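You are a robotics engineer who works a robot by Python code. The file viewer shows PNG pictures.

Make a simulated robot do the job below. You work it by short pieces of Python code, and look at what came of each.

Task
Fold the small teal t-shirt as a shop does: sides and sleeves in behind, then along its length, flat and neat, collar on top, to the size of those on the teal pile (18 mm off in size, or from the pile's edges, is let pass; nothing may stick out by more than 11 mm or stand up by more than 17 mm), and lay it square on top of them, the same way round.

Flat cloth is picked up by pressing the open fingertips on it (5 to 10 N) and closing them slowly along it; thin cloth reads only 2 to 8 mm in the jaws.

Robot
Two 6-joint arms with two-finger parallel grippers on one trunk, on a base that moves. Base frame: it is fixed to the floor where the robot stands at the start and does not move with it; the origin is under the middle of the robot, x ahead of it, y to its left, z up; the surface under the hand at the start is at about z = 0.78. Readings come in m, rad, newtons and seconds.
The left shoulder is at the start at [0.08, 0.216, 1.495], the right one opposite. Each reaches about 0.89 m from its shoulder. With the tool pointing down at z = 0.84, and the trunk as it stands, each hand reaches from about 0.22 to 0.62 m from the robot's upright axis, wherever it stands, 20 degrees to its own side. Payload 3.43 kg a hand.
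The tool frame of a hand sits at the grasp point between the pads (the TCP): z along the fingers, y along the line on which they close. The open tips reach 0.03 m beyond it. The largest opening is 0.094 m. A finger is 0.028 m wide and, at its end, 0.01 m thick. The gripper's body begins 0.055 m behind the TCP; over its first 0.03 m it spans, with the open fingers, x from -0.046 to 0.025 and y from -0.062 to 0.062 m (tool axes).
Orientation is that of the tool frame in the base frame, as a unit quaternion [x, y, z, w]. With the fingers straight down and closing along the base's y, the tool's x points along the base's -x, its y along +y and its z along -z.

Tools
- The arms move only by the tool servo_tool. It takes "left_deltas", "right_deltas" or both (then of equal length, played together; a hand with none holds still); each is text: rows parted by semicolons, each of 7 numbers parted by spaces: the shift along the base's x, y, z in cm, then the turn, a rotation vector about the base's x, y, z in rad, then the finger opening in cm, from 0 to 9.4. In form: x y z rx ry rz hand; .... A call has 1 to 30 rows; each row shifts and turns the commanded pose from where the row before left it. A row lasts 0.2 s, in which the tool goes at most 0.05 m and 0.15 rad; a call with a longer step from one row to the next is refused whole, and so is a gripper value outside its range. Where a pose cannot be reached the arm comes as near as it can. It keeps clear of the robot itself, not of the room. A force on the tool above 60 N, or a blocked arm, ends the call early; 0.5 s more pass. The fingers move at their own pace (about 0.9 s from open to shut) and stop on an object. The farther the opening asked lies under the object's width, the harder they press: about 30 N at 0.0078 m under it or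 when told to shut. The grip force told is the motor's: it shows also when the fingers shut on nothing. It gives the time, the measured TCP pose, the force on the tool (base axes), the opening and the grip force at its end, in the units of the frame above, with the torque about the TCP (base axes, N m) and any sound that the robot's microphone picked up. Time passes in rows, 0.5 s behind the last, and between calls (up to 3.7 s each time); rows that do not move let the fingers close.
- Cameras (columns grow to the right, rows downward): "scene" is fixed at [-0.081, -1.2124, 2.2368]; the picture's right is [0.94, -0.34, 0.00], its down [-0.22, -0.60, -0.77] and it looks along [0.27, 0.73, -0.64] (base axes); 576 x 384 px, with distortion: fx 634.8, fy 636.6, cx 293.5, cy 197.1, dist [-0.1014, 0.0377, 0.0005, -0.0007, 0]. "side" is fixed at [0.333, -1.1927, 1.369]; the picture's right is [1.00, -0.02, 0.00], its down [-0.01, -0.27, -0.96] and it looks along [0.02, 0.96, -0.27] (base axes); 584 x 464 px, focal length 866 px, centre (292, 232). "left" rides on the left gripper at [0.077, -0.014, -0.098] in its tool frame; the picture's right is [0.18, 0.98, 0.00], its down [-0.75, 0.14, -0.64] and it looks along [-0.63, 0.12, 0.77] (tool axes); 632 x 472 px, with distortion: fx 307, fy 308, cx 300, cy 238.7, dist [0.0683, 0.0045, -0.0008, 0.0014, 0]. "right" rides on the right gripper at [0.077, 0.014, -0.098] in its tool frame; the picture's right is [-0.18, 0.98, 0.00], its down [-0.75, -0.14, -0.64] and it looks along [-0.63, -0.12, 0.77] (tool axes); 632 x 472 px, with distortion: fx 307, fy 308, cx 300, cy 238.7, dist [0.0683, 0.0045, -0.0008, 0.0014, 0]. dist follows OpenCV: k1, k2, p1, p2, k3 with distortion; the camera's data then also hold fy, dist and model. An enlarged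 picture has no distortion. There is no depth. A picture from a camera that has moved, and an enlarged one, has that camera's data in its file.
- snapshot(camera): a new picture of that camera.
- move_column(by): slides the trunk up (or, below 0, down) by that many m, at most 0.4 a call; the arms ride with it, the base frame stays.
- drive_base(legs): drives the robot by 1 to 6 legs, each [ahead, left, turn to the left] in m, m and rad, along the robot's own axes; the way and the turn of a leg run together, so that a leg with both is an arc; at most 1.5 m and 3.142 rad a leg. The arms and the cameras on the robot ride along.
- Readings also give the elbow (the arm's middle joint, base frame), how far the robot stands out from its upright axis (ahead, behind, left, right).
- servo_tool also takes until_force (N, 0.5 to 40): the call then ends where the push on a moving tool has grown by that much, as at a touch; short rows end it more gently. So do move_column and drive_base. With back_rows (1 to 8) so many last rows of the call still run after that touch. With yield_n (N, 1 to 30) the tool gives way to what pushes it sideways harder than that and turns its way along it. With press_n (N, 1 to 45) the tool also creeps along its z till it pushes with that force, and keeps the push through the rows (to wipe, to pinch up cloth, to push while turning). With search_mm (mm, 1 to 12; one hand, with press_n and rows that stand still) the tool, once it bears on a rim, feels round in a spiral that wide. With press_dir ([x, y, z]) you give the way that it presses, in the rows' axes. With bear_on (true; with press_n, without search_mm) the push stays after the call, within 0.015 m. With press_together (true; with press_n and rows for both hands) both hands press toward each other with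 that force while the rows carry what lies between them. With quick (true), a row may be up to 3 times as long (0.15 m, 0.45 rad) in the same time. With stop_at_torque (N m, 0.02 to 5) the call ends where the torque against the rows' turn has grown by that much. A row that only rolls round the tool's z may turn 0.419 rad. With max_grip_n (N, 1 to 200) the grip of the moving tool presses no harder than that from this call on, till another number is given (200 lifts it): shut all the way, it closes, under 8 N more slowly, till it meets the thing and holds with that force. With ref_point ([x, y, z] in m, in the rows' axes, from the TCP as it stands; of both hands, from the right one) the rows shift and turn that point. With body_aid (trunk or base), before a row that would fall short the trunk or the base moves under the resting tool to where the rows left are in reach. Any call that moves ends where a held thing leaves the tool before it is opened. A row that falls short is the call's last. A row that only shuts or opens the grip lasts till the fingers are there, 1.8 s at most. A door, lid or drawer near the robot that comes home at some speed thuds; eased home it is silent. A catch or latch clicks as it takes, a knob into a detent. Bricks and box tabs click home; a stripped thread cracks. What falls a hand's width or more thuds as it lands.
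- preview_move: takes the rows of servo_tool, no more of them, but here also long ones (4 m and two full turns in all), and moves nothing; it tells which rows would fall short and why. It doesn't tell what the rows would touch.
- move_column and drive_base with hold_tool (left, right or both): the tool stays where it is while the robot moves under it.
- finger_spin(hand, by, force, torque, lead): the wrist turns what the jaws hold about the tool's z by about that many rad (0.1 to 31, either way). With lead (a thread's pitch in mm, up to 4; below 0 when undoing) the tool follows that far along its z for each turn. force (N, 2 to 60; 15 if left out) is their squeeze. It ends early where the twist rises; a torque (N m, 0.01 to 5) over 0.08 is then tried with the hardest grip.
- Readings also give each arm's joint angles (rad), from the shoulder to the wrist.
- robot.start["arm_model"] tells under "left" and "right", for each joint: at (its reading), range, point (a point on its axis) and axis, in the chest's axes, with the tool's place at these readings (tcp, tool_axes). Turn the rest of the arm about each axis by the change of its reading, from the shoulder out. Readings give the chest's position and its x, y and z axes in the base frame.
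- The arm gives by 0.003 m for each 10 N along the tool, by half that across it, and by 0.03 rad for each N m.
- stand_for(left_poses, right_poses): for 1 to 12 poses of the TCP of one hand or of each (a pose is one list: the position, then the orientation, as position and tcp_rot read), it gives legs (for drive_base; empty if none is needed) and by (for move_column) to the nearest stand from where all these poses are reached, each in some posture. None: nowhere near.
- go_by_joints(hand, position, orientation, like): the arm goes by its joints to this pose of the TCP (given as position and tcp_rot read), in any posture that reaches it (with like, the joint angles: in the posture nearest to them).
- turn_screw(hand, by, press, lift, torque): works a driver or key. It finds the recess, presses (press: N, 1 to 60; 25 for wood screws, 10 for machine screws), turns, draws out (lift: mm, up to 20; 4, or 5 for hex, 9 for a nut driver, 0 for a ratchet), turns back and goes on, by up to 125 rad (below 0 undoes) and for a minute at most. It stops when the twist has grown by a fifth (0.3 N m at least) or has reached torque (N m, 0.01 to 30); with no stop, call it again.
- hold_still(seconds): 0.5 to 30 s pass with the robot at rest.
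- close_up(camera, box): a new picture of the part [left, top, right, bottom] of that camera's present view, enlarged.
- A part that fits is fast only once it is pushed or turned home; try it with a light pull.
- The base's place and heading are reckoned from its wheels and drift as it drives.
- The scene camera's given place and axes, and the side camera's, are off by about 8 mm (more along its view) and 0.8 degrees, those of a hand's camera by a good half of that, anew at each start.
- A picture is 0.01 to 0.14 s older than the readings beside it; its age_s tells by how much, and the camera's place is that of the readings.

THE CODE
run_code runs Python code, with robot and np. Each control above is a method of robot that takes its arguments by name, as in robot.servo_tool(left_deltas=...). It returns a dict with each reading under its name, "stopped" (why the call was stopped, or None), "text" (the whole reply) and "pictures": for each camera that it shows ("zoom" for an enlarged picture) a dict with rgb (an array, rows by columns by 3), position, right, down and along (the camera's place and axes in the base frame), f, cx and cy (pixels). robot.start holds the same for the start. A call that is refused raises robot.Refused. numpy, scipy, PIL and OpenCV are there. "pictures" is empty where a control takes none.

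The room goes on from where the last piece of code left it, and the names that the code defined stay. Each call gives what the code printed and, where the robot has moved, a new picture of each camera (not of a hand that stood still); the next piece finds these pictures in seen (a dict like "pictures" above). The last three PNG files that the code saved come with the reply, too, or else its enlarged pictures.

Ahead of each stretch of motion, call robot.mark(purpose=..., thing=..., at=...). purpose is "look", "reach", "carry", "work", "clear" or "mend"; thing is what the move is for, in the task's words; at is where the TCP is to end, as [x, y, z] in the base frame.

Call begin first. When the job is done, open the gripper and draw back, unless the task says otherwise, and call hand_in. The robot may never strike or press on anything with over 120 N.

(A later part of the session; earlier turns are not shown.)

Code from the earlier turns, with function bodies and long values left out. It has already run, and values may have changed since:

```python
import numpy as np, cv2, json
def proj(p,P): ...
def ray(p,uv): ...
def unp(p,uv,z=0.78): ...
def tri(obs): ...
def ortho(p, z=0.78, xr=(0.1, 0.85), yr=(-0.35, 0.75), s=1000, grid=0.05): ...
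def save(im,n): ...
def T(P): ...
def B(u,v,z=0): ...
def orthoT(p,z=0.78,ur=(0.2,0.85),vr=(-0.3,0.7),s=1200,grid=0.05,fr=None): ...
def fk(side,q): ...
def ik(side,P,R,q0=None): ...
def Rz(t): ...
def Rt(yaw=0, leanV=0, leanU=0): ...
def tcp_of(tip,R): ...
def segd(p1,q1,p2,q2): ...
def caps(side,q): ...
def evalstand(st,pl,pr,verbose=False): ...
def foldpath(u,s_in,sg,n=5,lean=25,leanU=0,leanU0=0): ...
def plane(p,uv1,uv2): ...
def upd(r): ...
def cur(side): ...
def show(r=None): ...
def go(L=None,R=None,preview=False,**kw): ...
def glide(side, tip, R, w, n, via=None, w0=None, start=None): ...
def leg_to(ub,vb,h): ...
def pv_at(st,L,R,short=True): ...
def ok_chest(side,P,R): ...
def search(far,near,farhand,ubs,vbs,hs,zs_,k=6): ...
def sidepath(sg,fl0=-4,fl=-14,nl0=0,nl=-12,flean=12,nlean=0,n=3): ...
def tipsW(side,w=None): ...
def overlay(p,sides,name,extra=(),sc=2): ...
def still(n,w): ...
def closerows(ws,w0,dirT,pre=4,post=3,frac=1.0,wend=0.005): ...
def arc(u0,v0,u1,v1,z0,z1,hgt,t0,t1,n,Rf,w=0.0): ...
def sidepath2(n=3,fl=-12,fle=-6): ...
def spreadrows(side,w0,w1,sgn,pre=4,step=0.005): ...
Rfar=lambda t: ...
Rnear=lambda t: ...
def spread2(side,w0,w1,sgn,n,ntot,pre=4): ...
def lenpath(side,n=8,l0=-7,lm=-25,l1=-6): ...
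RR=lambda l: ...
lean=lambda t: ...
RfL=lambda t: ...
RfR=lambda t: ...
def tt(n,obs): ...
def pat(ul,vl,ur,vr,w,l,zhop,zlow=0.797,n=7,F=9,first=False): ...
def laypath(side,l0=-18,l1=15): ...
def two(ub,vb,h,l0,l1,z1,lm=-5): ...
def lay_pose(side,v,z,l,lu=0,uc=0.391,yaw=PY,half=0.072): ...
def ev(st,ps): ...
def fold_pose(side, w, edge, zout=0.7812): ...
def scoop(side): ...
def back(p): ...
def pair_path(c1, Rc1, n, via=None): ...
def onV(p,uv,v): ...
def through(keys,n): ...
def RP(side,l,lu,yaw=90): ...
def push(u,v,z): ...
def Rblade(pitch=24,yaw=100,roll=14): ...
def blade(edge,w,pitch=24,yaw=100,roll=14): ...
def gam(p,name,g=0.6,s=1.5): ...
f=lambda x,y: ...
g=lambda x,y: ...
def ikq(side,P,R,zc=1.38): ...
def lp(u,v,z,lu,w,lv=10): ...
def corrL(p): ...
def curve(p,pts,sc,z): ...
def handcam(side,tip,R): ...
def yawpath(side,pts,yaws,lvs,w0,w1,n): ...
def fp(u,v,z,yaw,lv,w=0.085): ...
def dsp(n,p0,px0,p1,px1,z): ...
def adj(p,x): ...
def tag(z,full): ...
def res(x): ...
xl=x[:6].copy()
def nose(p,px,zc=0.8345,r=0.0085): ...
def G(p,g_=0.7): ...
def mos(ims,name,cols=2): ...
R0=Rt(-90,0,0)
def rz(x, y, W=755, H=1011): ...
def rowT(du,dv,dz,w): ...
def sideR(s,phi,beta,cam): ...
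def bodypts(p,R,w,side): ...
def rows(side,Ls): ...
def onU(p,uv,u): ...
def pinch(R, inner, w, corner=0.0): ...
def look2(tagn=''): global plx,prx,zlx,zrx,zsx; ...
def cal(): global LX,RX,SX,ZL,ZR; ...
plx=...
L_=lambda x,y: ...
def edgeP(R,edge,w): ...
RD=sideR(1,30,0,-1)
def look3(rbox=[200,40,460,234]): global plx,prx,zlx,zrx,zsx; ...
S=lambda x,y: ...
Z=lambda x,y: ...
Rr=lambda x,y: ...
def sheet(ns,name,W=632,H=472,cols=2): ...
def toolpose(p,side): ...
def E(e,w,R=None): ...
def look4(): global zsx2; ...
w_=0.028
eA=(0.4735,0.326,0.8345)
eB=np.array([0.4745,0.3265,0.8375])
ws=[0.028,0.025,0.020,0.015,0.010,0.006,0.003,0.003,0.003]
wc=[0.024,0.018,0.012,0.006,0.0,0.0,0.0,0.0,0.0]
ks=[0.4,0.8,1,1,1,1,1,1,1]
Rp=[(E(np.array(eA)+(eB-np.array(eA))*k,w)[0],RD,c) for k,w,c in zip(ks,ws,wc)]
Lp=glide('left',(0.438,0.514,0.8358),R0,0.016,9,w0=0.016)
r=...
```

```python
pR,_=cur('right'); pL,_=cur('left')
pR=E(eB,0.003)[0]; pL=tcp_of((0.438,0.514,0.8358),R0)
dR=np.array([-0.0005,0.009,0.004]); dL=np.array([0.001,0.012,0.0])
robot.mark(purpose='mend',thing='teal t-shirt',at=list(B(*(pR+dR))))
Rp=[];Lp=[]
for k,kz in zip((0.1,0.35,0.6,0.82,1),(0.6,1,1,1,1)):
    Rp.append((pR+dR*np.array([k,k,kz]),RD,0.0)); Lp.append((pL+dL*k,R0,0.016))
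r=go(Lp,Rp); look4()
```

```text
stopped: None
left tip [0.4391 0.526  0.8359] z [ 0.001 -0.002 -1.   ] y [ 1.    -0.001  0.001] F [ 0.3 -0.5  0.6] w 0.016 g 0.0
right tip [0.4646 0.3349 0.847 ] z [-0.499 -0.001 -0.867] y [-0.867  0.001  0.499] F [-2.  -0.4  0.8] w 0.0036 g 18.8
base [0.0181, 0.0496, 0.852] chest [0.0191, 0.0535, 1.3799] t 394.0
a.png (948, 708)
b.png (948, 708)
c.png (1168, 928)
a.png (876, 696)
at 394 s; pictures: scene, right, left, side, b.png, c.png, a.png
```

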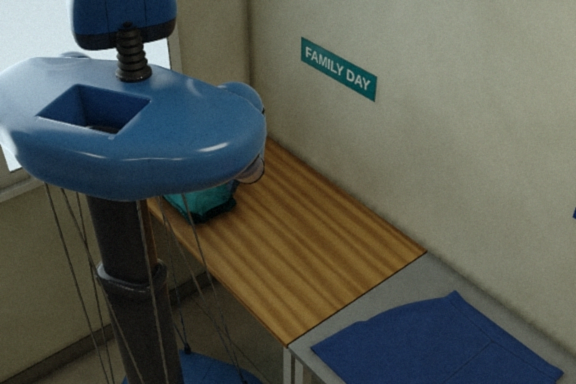

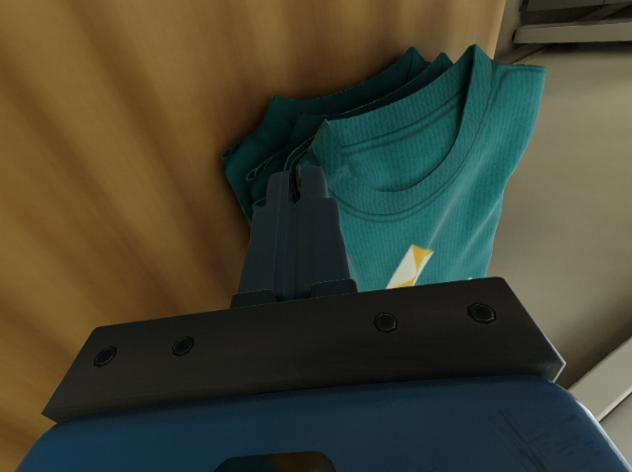

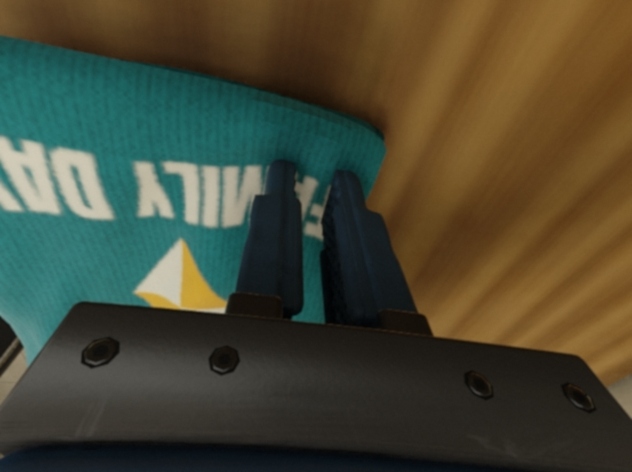

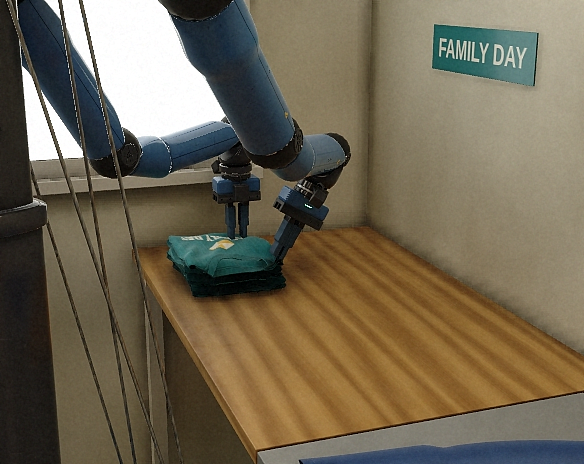

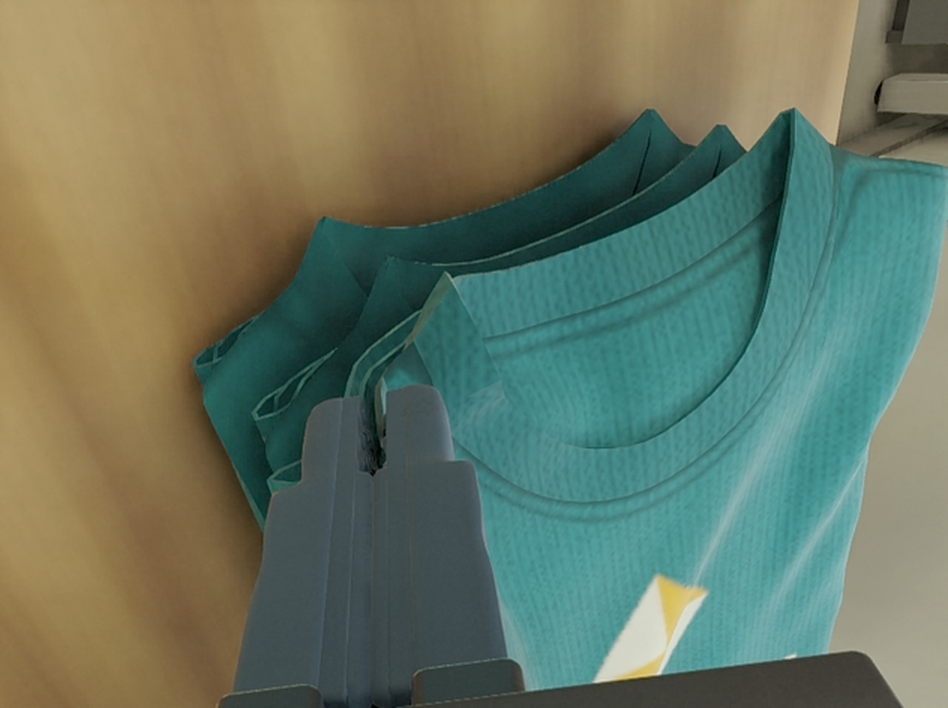

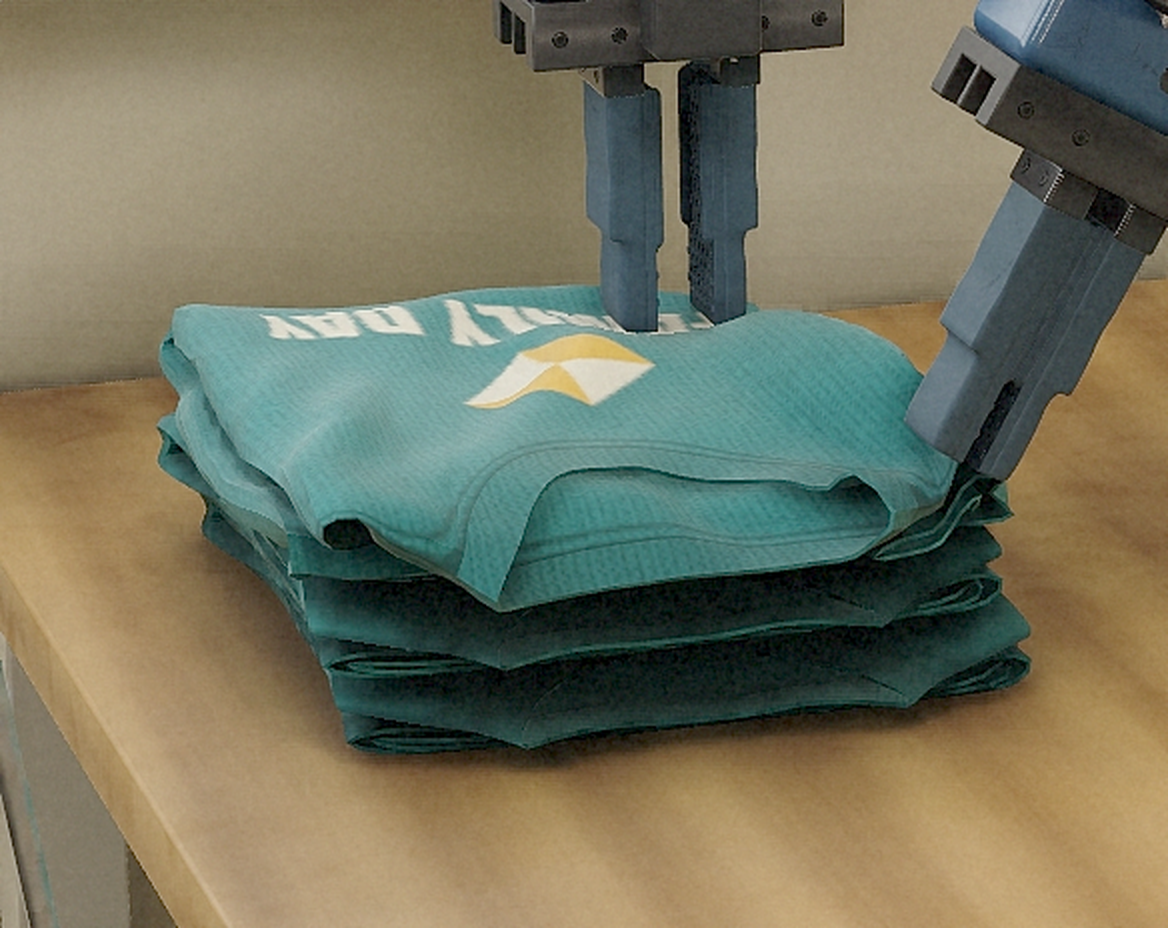

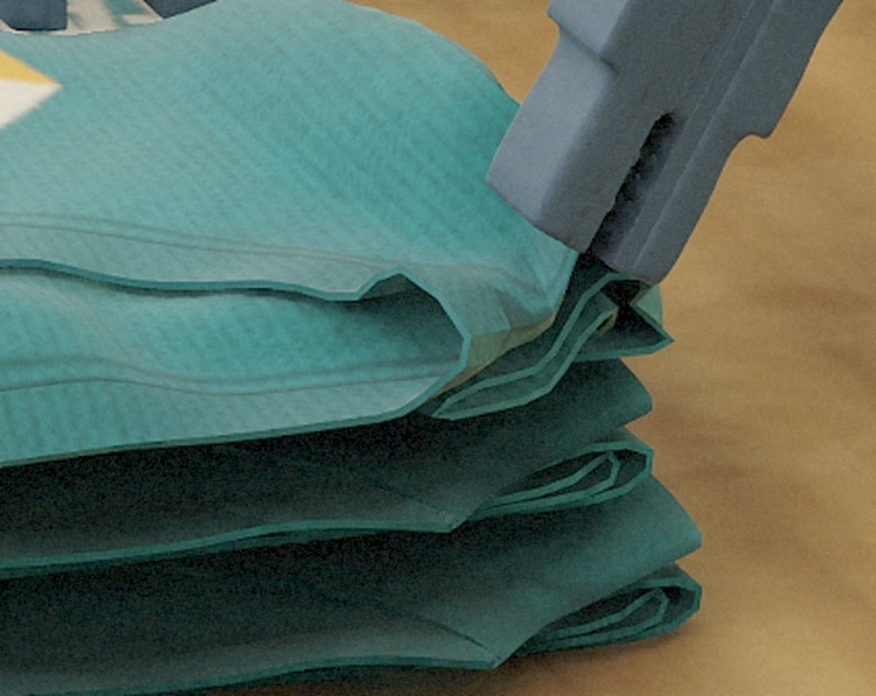

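```python
tt('far tip',[S(890,528),Rr(446,273)])
tt('near tip',[S(502,611),Rr(793,109)])
tt('near sh',[S(324,530),Rr(946,167)])
tt('flap corner',[S(874,558),Rr(420,311)])
tt('far hem',[S(1011,515),Rr(268,482)])
print('nose from left')
for uv in [(5,36),(100,52),(200,72),(300,99),(350,116),(378,130),(385,145)]:
    print(uv,[T(unp(LX,uv,z)).round(4) for z in (0.82,0.835)])
gam(plx,'a.png',0.6,1.5)
```

```text
far tip [0.4395 0.3074 0.8386] [0.0008 0.0008]
near tip [0.3301 0.3056 0.8293] [0.0004 0.0004]
near sh [0.2889 0.3291 0.848 ] [0.0008 0.0008]
flap corner [0.4392 0.3188 0.826 ] [0.0015 0.0015]
far hem [0.4855 0.3405 0.827 ] [0.0006 0.0006]
nose from left
(5, 36) [array([0.3257, 0.5576, 0.82  ]), array([0.3365, 0.5619, 0.835 ])]
(100, 52) [array([0.3559, 0.5598, 0.82  ]), array([0.3634, 0.5639, 0.835 ])]
(200, 72) [array([0.3915, 0.5608, 0.82  ]), array([0.3951, 0.5647, 0.835 ])]
(300, 99) [array([0.4317, 0.5584, 0.82  ]), array([0.4309, 0.5626, 0.835 ])]
(350, 116) [array([0.4542, 0.5555, 0.82  ]), array([0.4509, 0.56  , 0.835 ])]
(378, 130) [array([0.4681, 0.5518, 0.82  ]), array([0.4633, 0.5567, 0.835 ])]
(385, 145) [array([0.4737, 0.5458, 0.82  ]), array([0.4682, 0.5514, 0.835 ])]
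a.png (948, 708)
at 394 s; pictures: a.png
```

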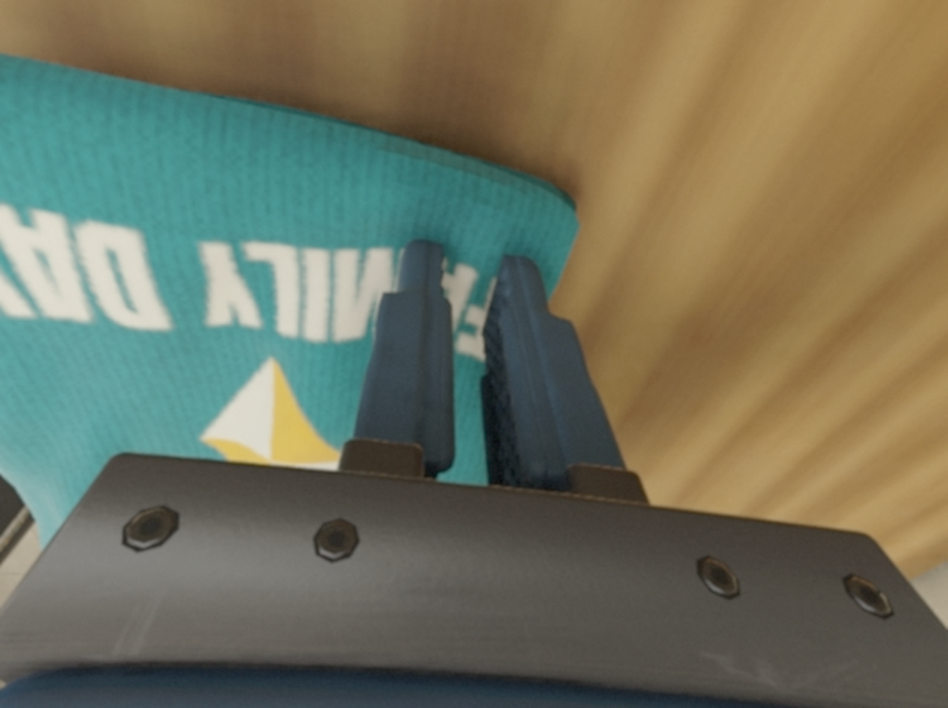

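```python
robot.mark(purpose='clear',thing='teal t-shirt',at=list(B(0.335,0.50,0.915)))
Lp=glide('left',(0.335,0.50,0.885),R0,0.016,8,via=[(0.439,0.524,0.885),(0.41,0.515,0.89)],w0=0.016)
r=go(Lp,None,preview=True)
if 'short' not in r['text']:
    r=go(Lp,None); look3([140,0,540,298]); gam(plx,'a.png',0.6,1.5)
```

```text
every row is in reach
stopped: None
left tip [0.3348 0.5002 0.8852] z [ 0.002  0.001 -1.   ] y [ 1.    -0.001  0.002] F [-1.1  0.8  1.4] w 0.016 g 0.1
right tip [0.4649 0.335  0.847 ] z [-0.496 -0.002 -0.868] y [-0.868  0.     0.496] F [-2.1 -0.6  0.9] w 0.0036 g 18.5
base [0.0181, 0.0496, 0.852] chest [0.0192, 0.0537, 1.3799] t 396.2
a.png (948, 708)
b.png (948, 708)
c.png (1168, 928)
a.png (948, 708)
at 396 s; pictures: scene, left, side, b.png, c.png, a.png
```

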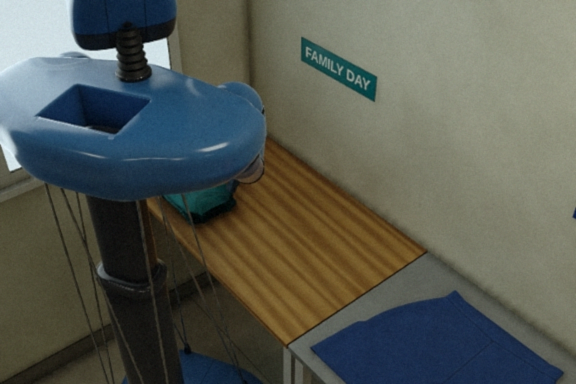

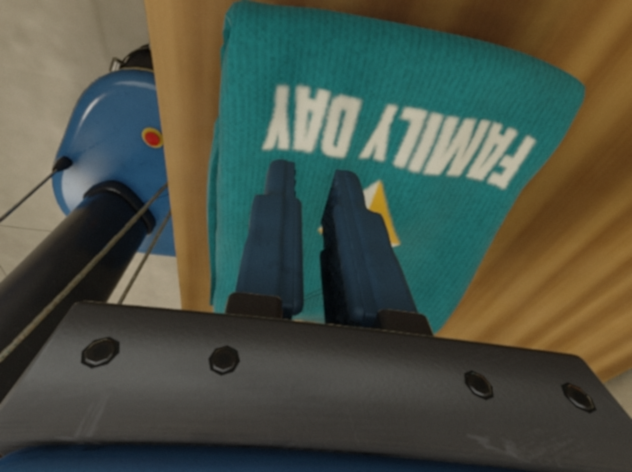

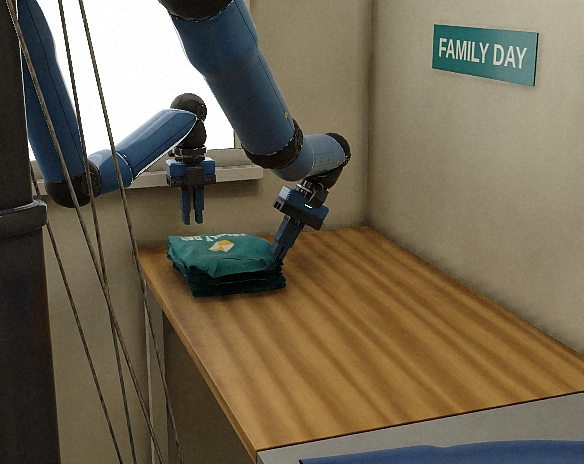

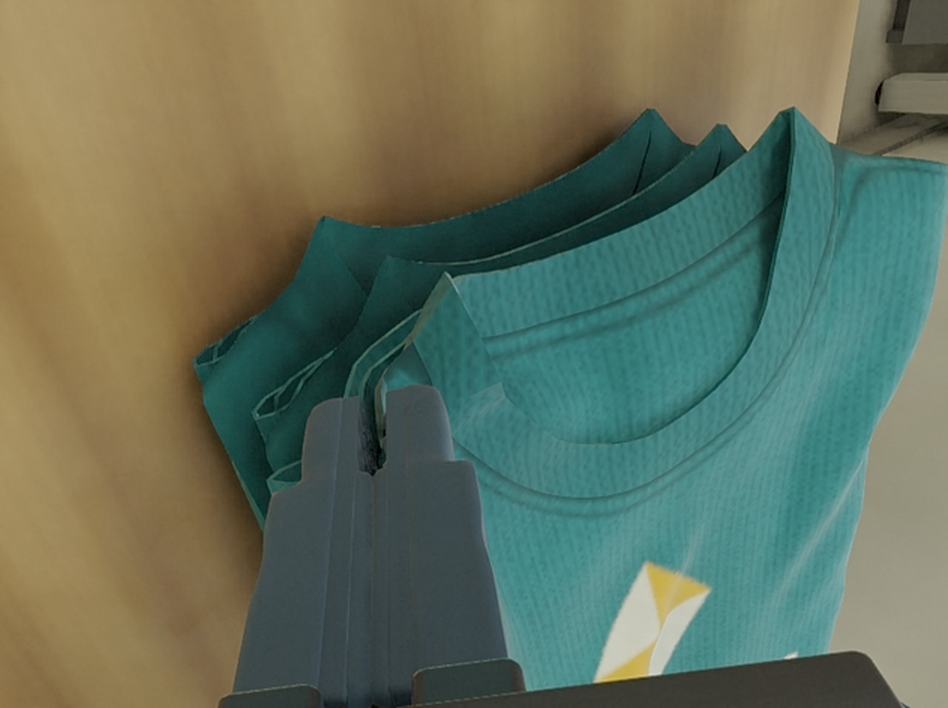

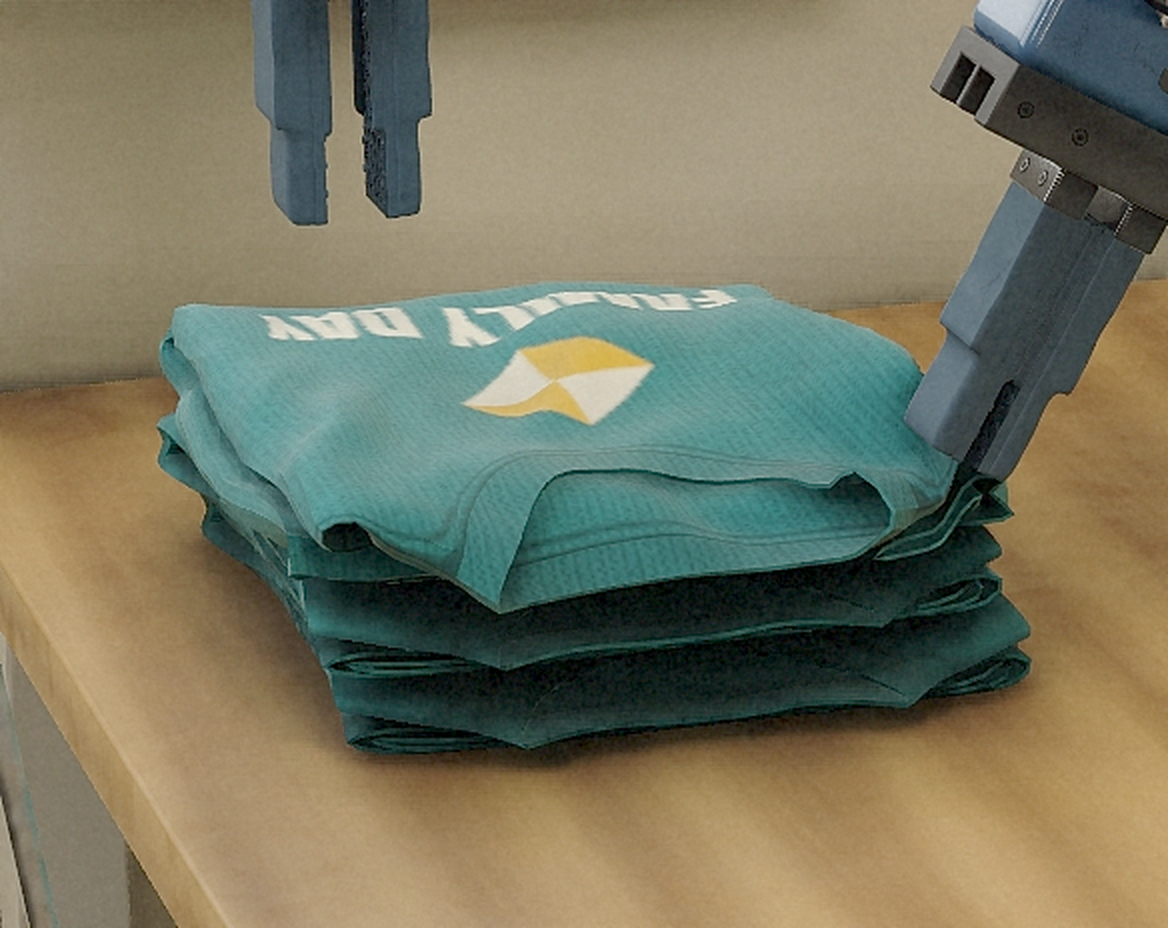

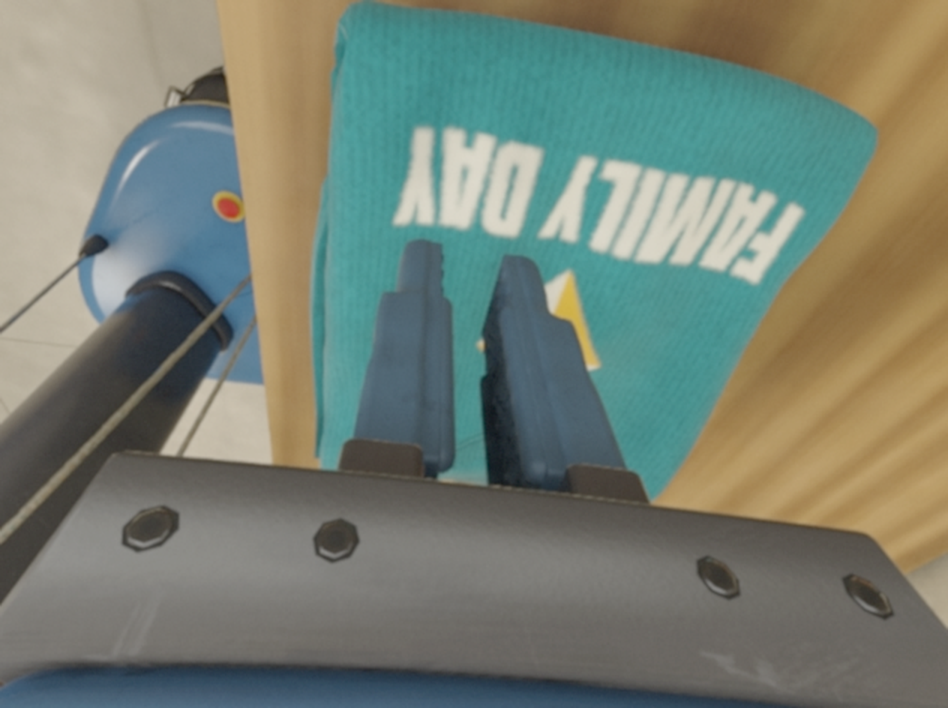

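```python
q=robot.close_up(camera='left',box=[130,0,400,320])['pictures']['zoom']; gam(q,'a.png',0.6,2); Q=adj(tag(q,plx),xl)
print('near outline')
for uv in [(352,4),(338,30),(332,100),(327,180),(317,220),(312,280),(313,340),(316,400),(317,455)]:
    print(uv,[T(unp(LX,f(*uv),z)).round(4) for z in (0.829,0.842)])
print('nose')
for uv in [(365,2),(450,11),(550,26),(650,45),(750,68),(830,97),(870,120),(877,140)]:
    print(uv,[T(unp(LX,f(*uv),z)).round(4) for z in (0.83,0.842)])
```

```text
a.png (1264, 944)
near outline
(352, 4) [array([0.2938, 0.5548, 0.829 ]), array([0.2957, 0.556 , 0.842 ])]
(338, 30) [array([0.2898, 0.5479, 0.829 ]), array([0.292 , 0.5496, 0.842 ])]
(332, 100) [array([0.2879, 0.529 , 0.829 ]), array([0.2903, 0.532 , 0.842 ])]
(327, 180) [array([0.2862, 0.5024, 0.829 ]), array([0.2886, 0.5074, 0.842 ])]
(317, 220) [array([0.2823, 0.4861, 0.829 ]), array([0.2851, 0.4923, 0.842 ])]
(312, 280) [array([0.2799, 0.4582, 0.829 ]), array([0.2828, 0.4665, 0.842 ])]
(313, 340) [array([0.2799, 0.4248, 0.829 ]), array([0.2828, 0.4356, 0.842 ])]
(316, 400) [array([0.2811, 0.3837, 0.829 ]), array([0.284 , 0.3975, 0.842 ])]
(317, 455) [array([0.2817, 0.3367, 0.829 ]), array([0.2844, 0.3539, 0.842 ])]
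nose
(365, 2) [array([0.2977, 0.556 , 0.83  ]), array([0.2992, 0.5571, 0.842 ])]
(450, 11) [array([0.3227, 0.5587, 0.83  ]), array([0.3225, 0.5595, 0.842 ])]
(550, 26) [array([0.3533, 0.5604, 0.83  ]), array([0.351 , 0.5611, 0.842 ])]
(650, 45) [array([0.3853, 0.5607, 0.83  ]), array([0.3809, 0.5614, 0.842 ])]
(750, 68) [array([0.419 , 0.5597, 0.83  ]), array([0.4122, 0.5604, 0.842 ])]
(830, 97) [array([0.4488, 0.5558, 0.83  ]), array([0.4399, 0.5568, 0.842 ])]
(870, 120) [array([0.4661, 0.5515, 0.83  ]), array([0.4561, 0.5528, 0.842 ])]
(877, 140) [array([0.4731, 0.5463, 0.83  ]), array([0.4627, 0.548 , 0.842 ])]
at 396 s; pictures: a.png
```

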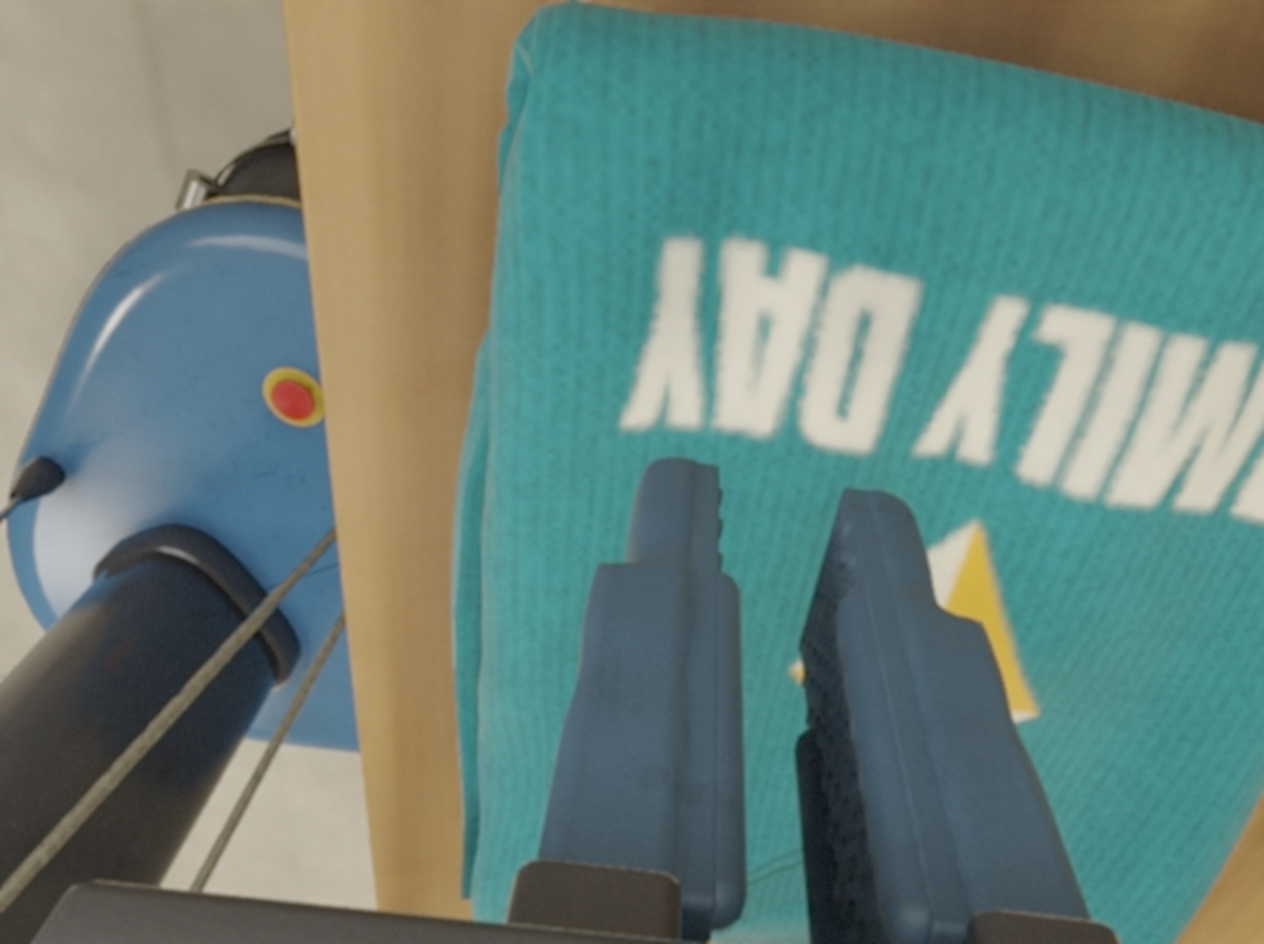

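```python
s0=np.array([0.327,0.497,0.8362]); s1=np.array([0.321,0.508,0.8362])
robot.mark(purpose='mend',thing='teal t-shirt',at=list(B(*tcp_of(s1,R0))))
Lp=glide('left',s0,R0,0.016,6,via=[(0.328,0.497,0.865)],w0=0.016)
for k in (0.2,0.5,0.8,1): Lp.append((tcp_of(s0+(s1-s0)*k,R0),R0,0.016))
for dz in (0.004,0.014,0.030,0.045): Lp.append((tcp_of(s1+np.array([dz*0.3,0,dz]),R0),R0,0.016))
r=go(Lp,None,preview=True)
if 'short' not in r['text']:
    r=go(Lp,None); look3([140,0,540,298]); gam(plx,'a.png',0.6,1.5)
```

```text
every row is in reach
stopped: None
left tip [0.3346 0.5078 0.8809] z [ 0.  0. -1.] y [ 1.    -0.001  0.   ] F [-0.2  0.3  0.2] w 0.016 g 0.1
right tip [0.4647 0.3351 0.847 ] z [-0.499 -0.001 -0.867] y [-0.867  0.001  0.499] F [-2.2 -0.6  0.9] w 0.0036 g 18.3
base [0.0181, 0.0496, 0.852] chest [0.0191, 0.0537, 1.3799] t 399.4
a.png (948, 708)
b.png (948, 708)
c.png (1168, 928)
a.png (948, 708)
at 399 s; pictures: scene, left, side, b.png, c.png, a.png
```

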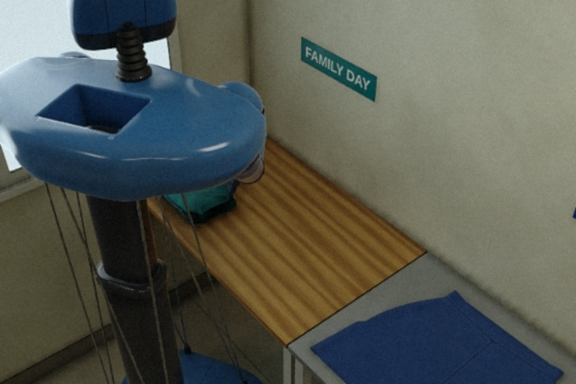

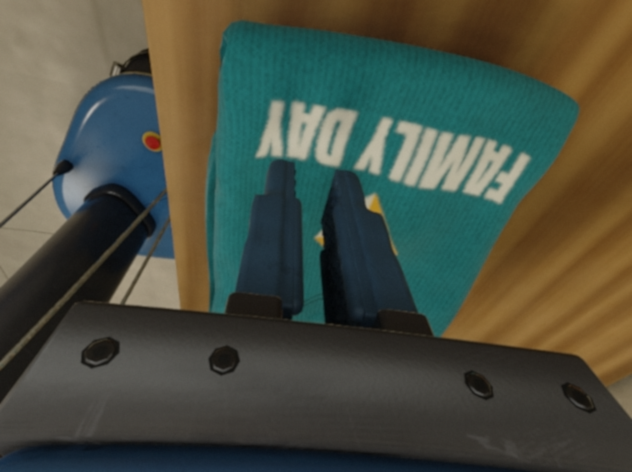

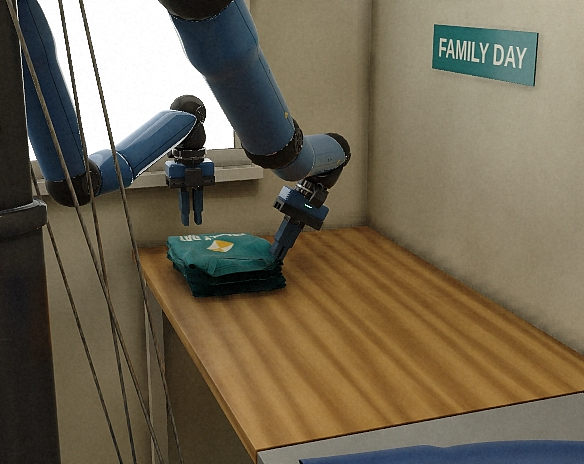

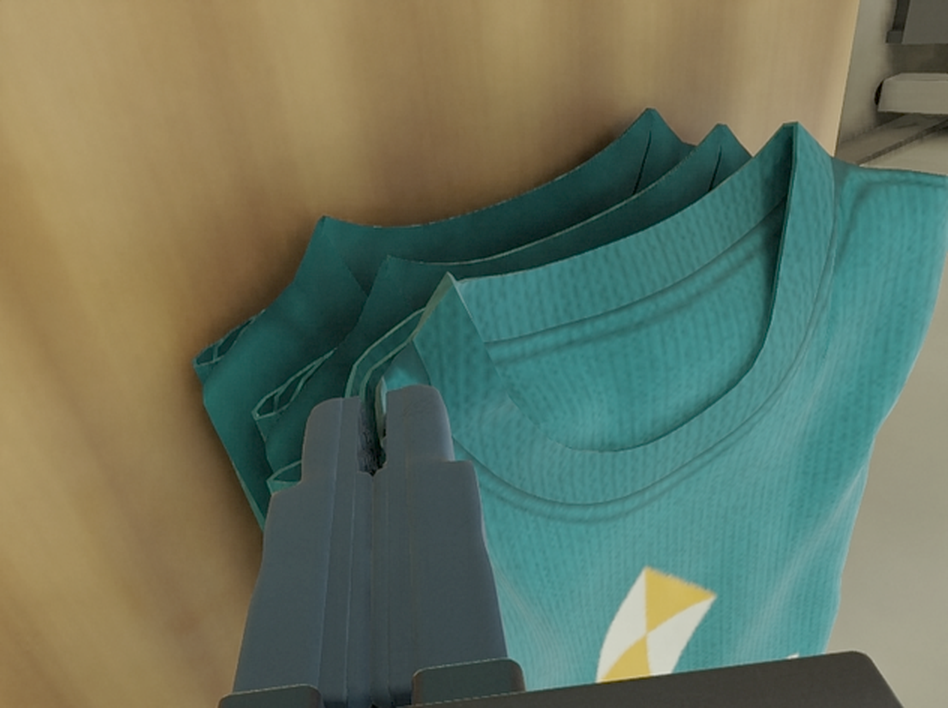

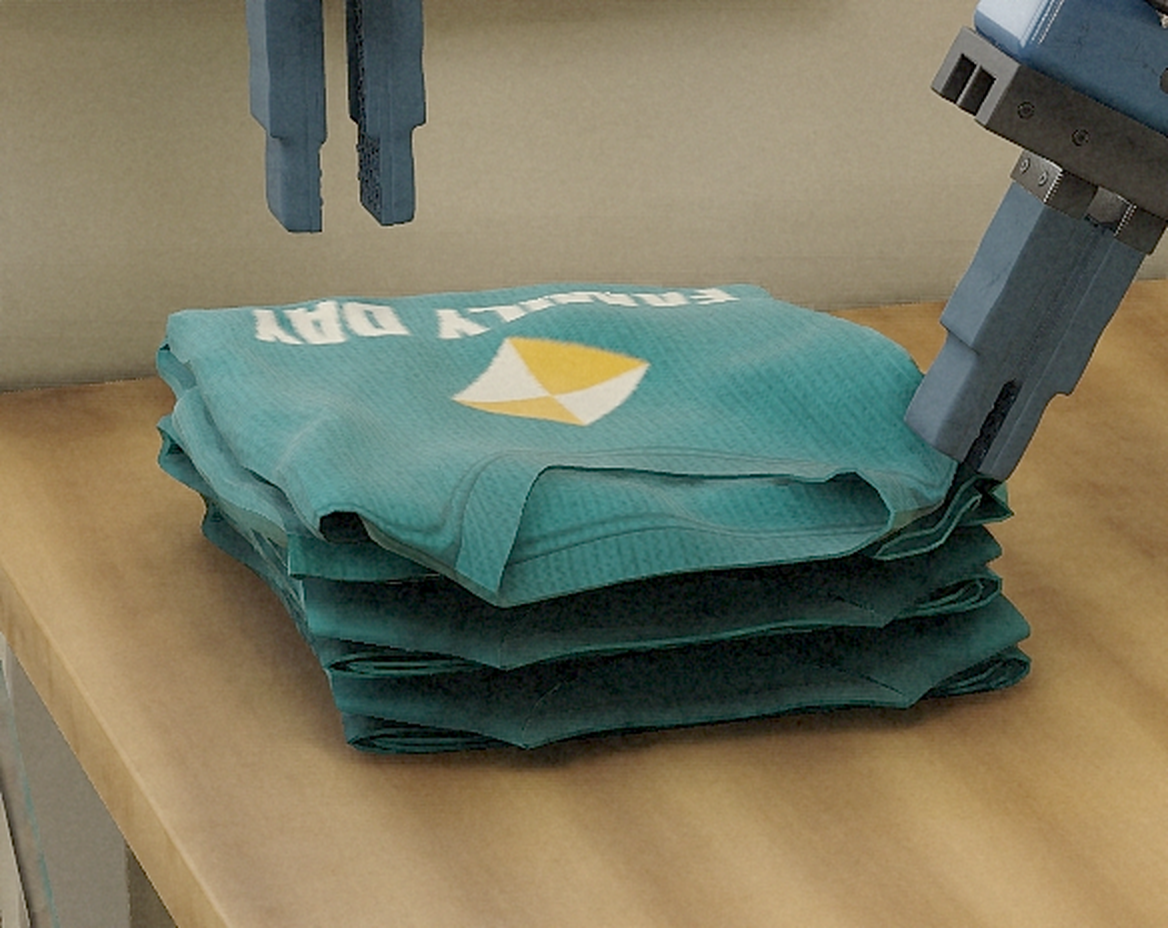

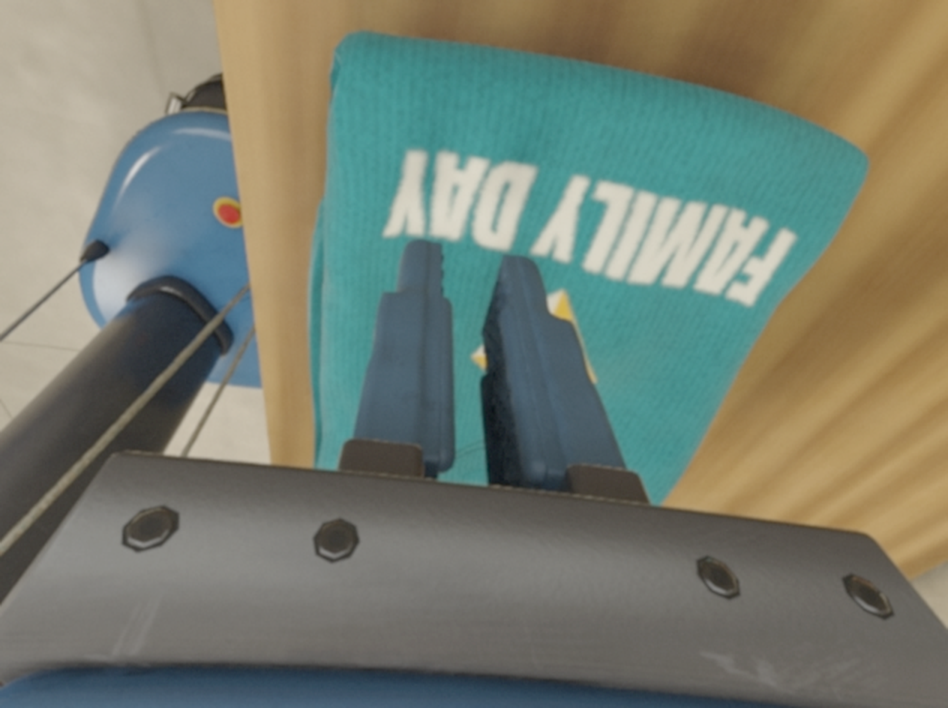

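```python
robot.mark(purpose='clear',thing='teal t-shirt',at=list(B(*E((0.53,0.345,0.885),0.05)[0])))
Rp=[E(p,w) for p,w in [((0.477,0.3355,0.8420),0.012),((0.479,0.3355,0.8430),0.022),((0.482,0.3355,0.8440),0.030),((0.488,0.3355,0.846),0.034),((0.497,0.336,0.850),0.038),((0.508,0.338,0.859),0.042),((0.520,0.342,0.872),0.046),((0.53,0.345,0.885),0.05)]]
r=go(None,Rp); look4()
```

```text
stopped: None
left tip [0.3344 0.5078 0.8807] z [ 0.  0. -1.] y [ 1.    -0.001  0.   ] F [-0.2  0.2  0.3] w 0.016 g 0.0
right tip [0.4995 0.3454 0.9028] z [-0.504 -0.003 -0.864] y [-0.864  0.002  0.504] F [-2.4 -1.4  1. ] w 0.0496 g 0.1
base [0.0181, 0.0496, 0.852] chest [0.019, 0.0536, 1.3799] t 401.5
a.png (948, 708)
b.png (948, 708)
c.png (1168, 928)
a.png (876, 696)
at 401 s; pictures: scene, right, side, b.png, c.png, a.png
```

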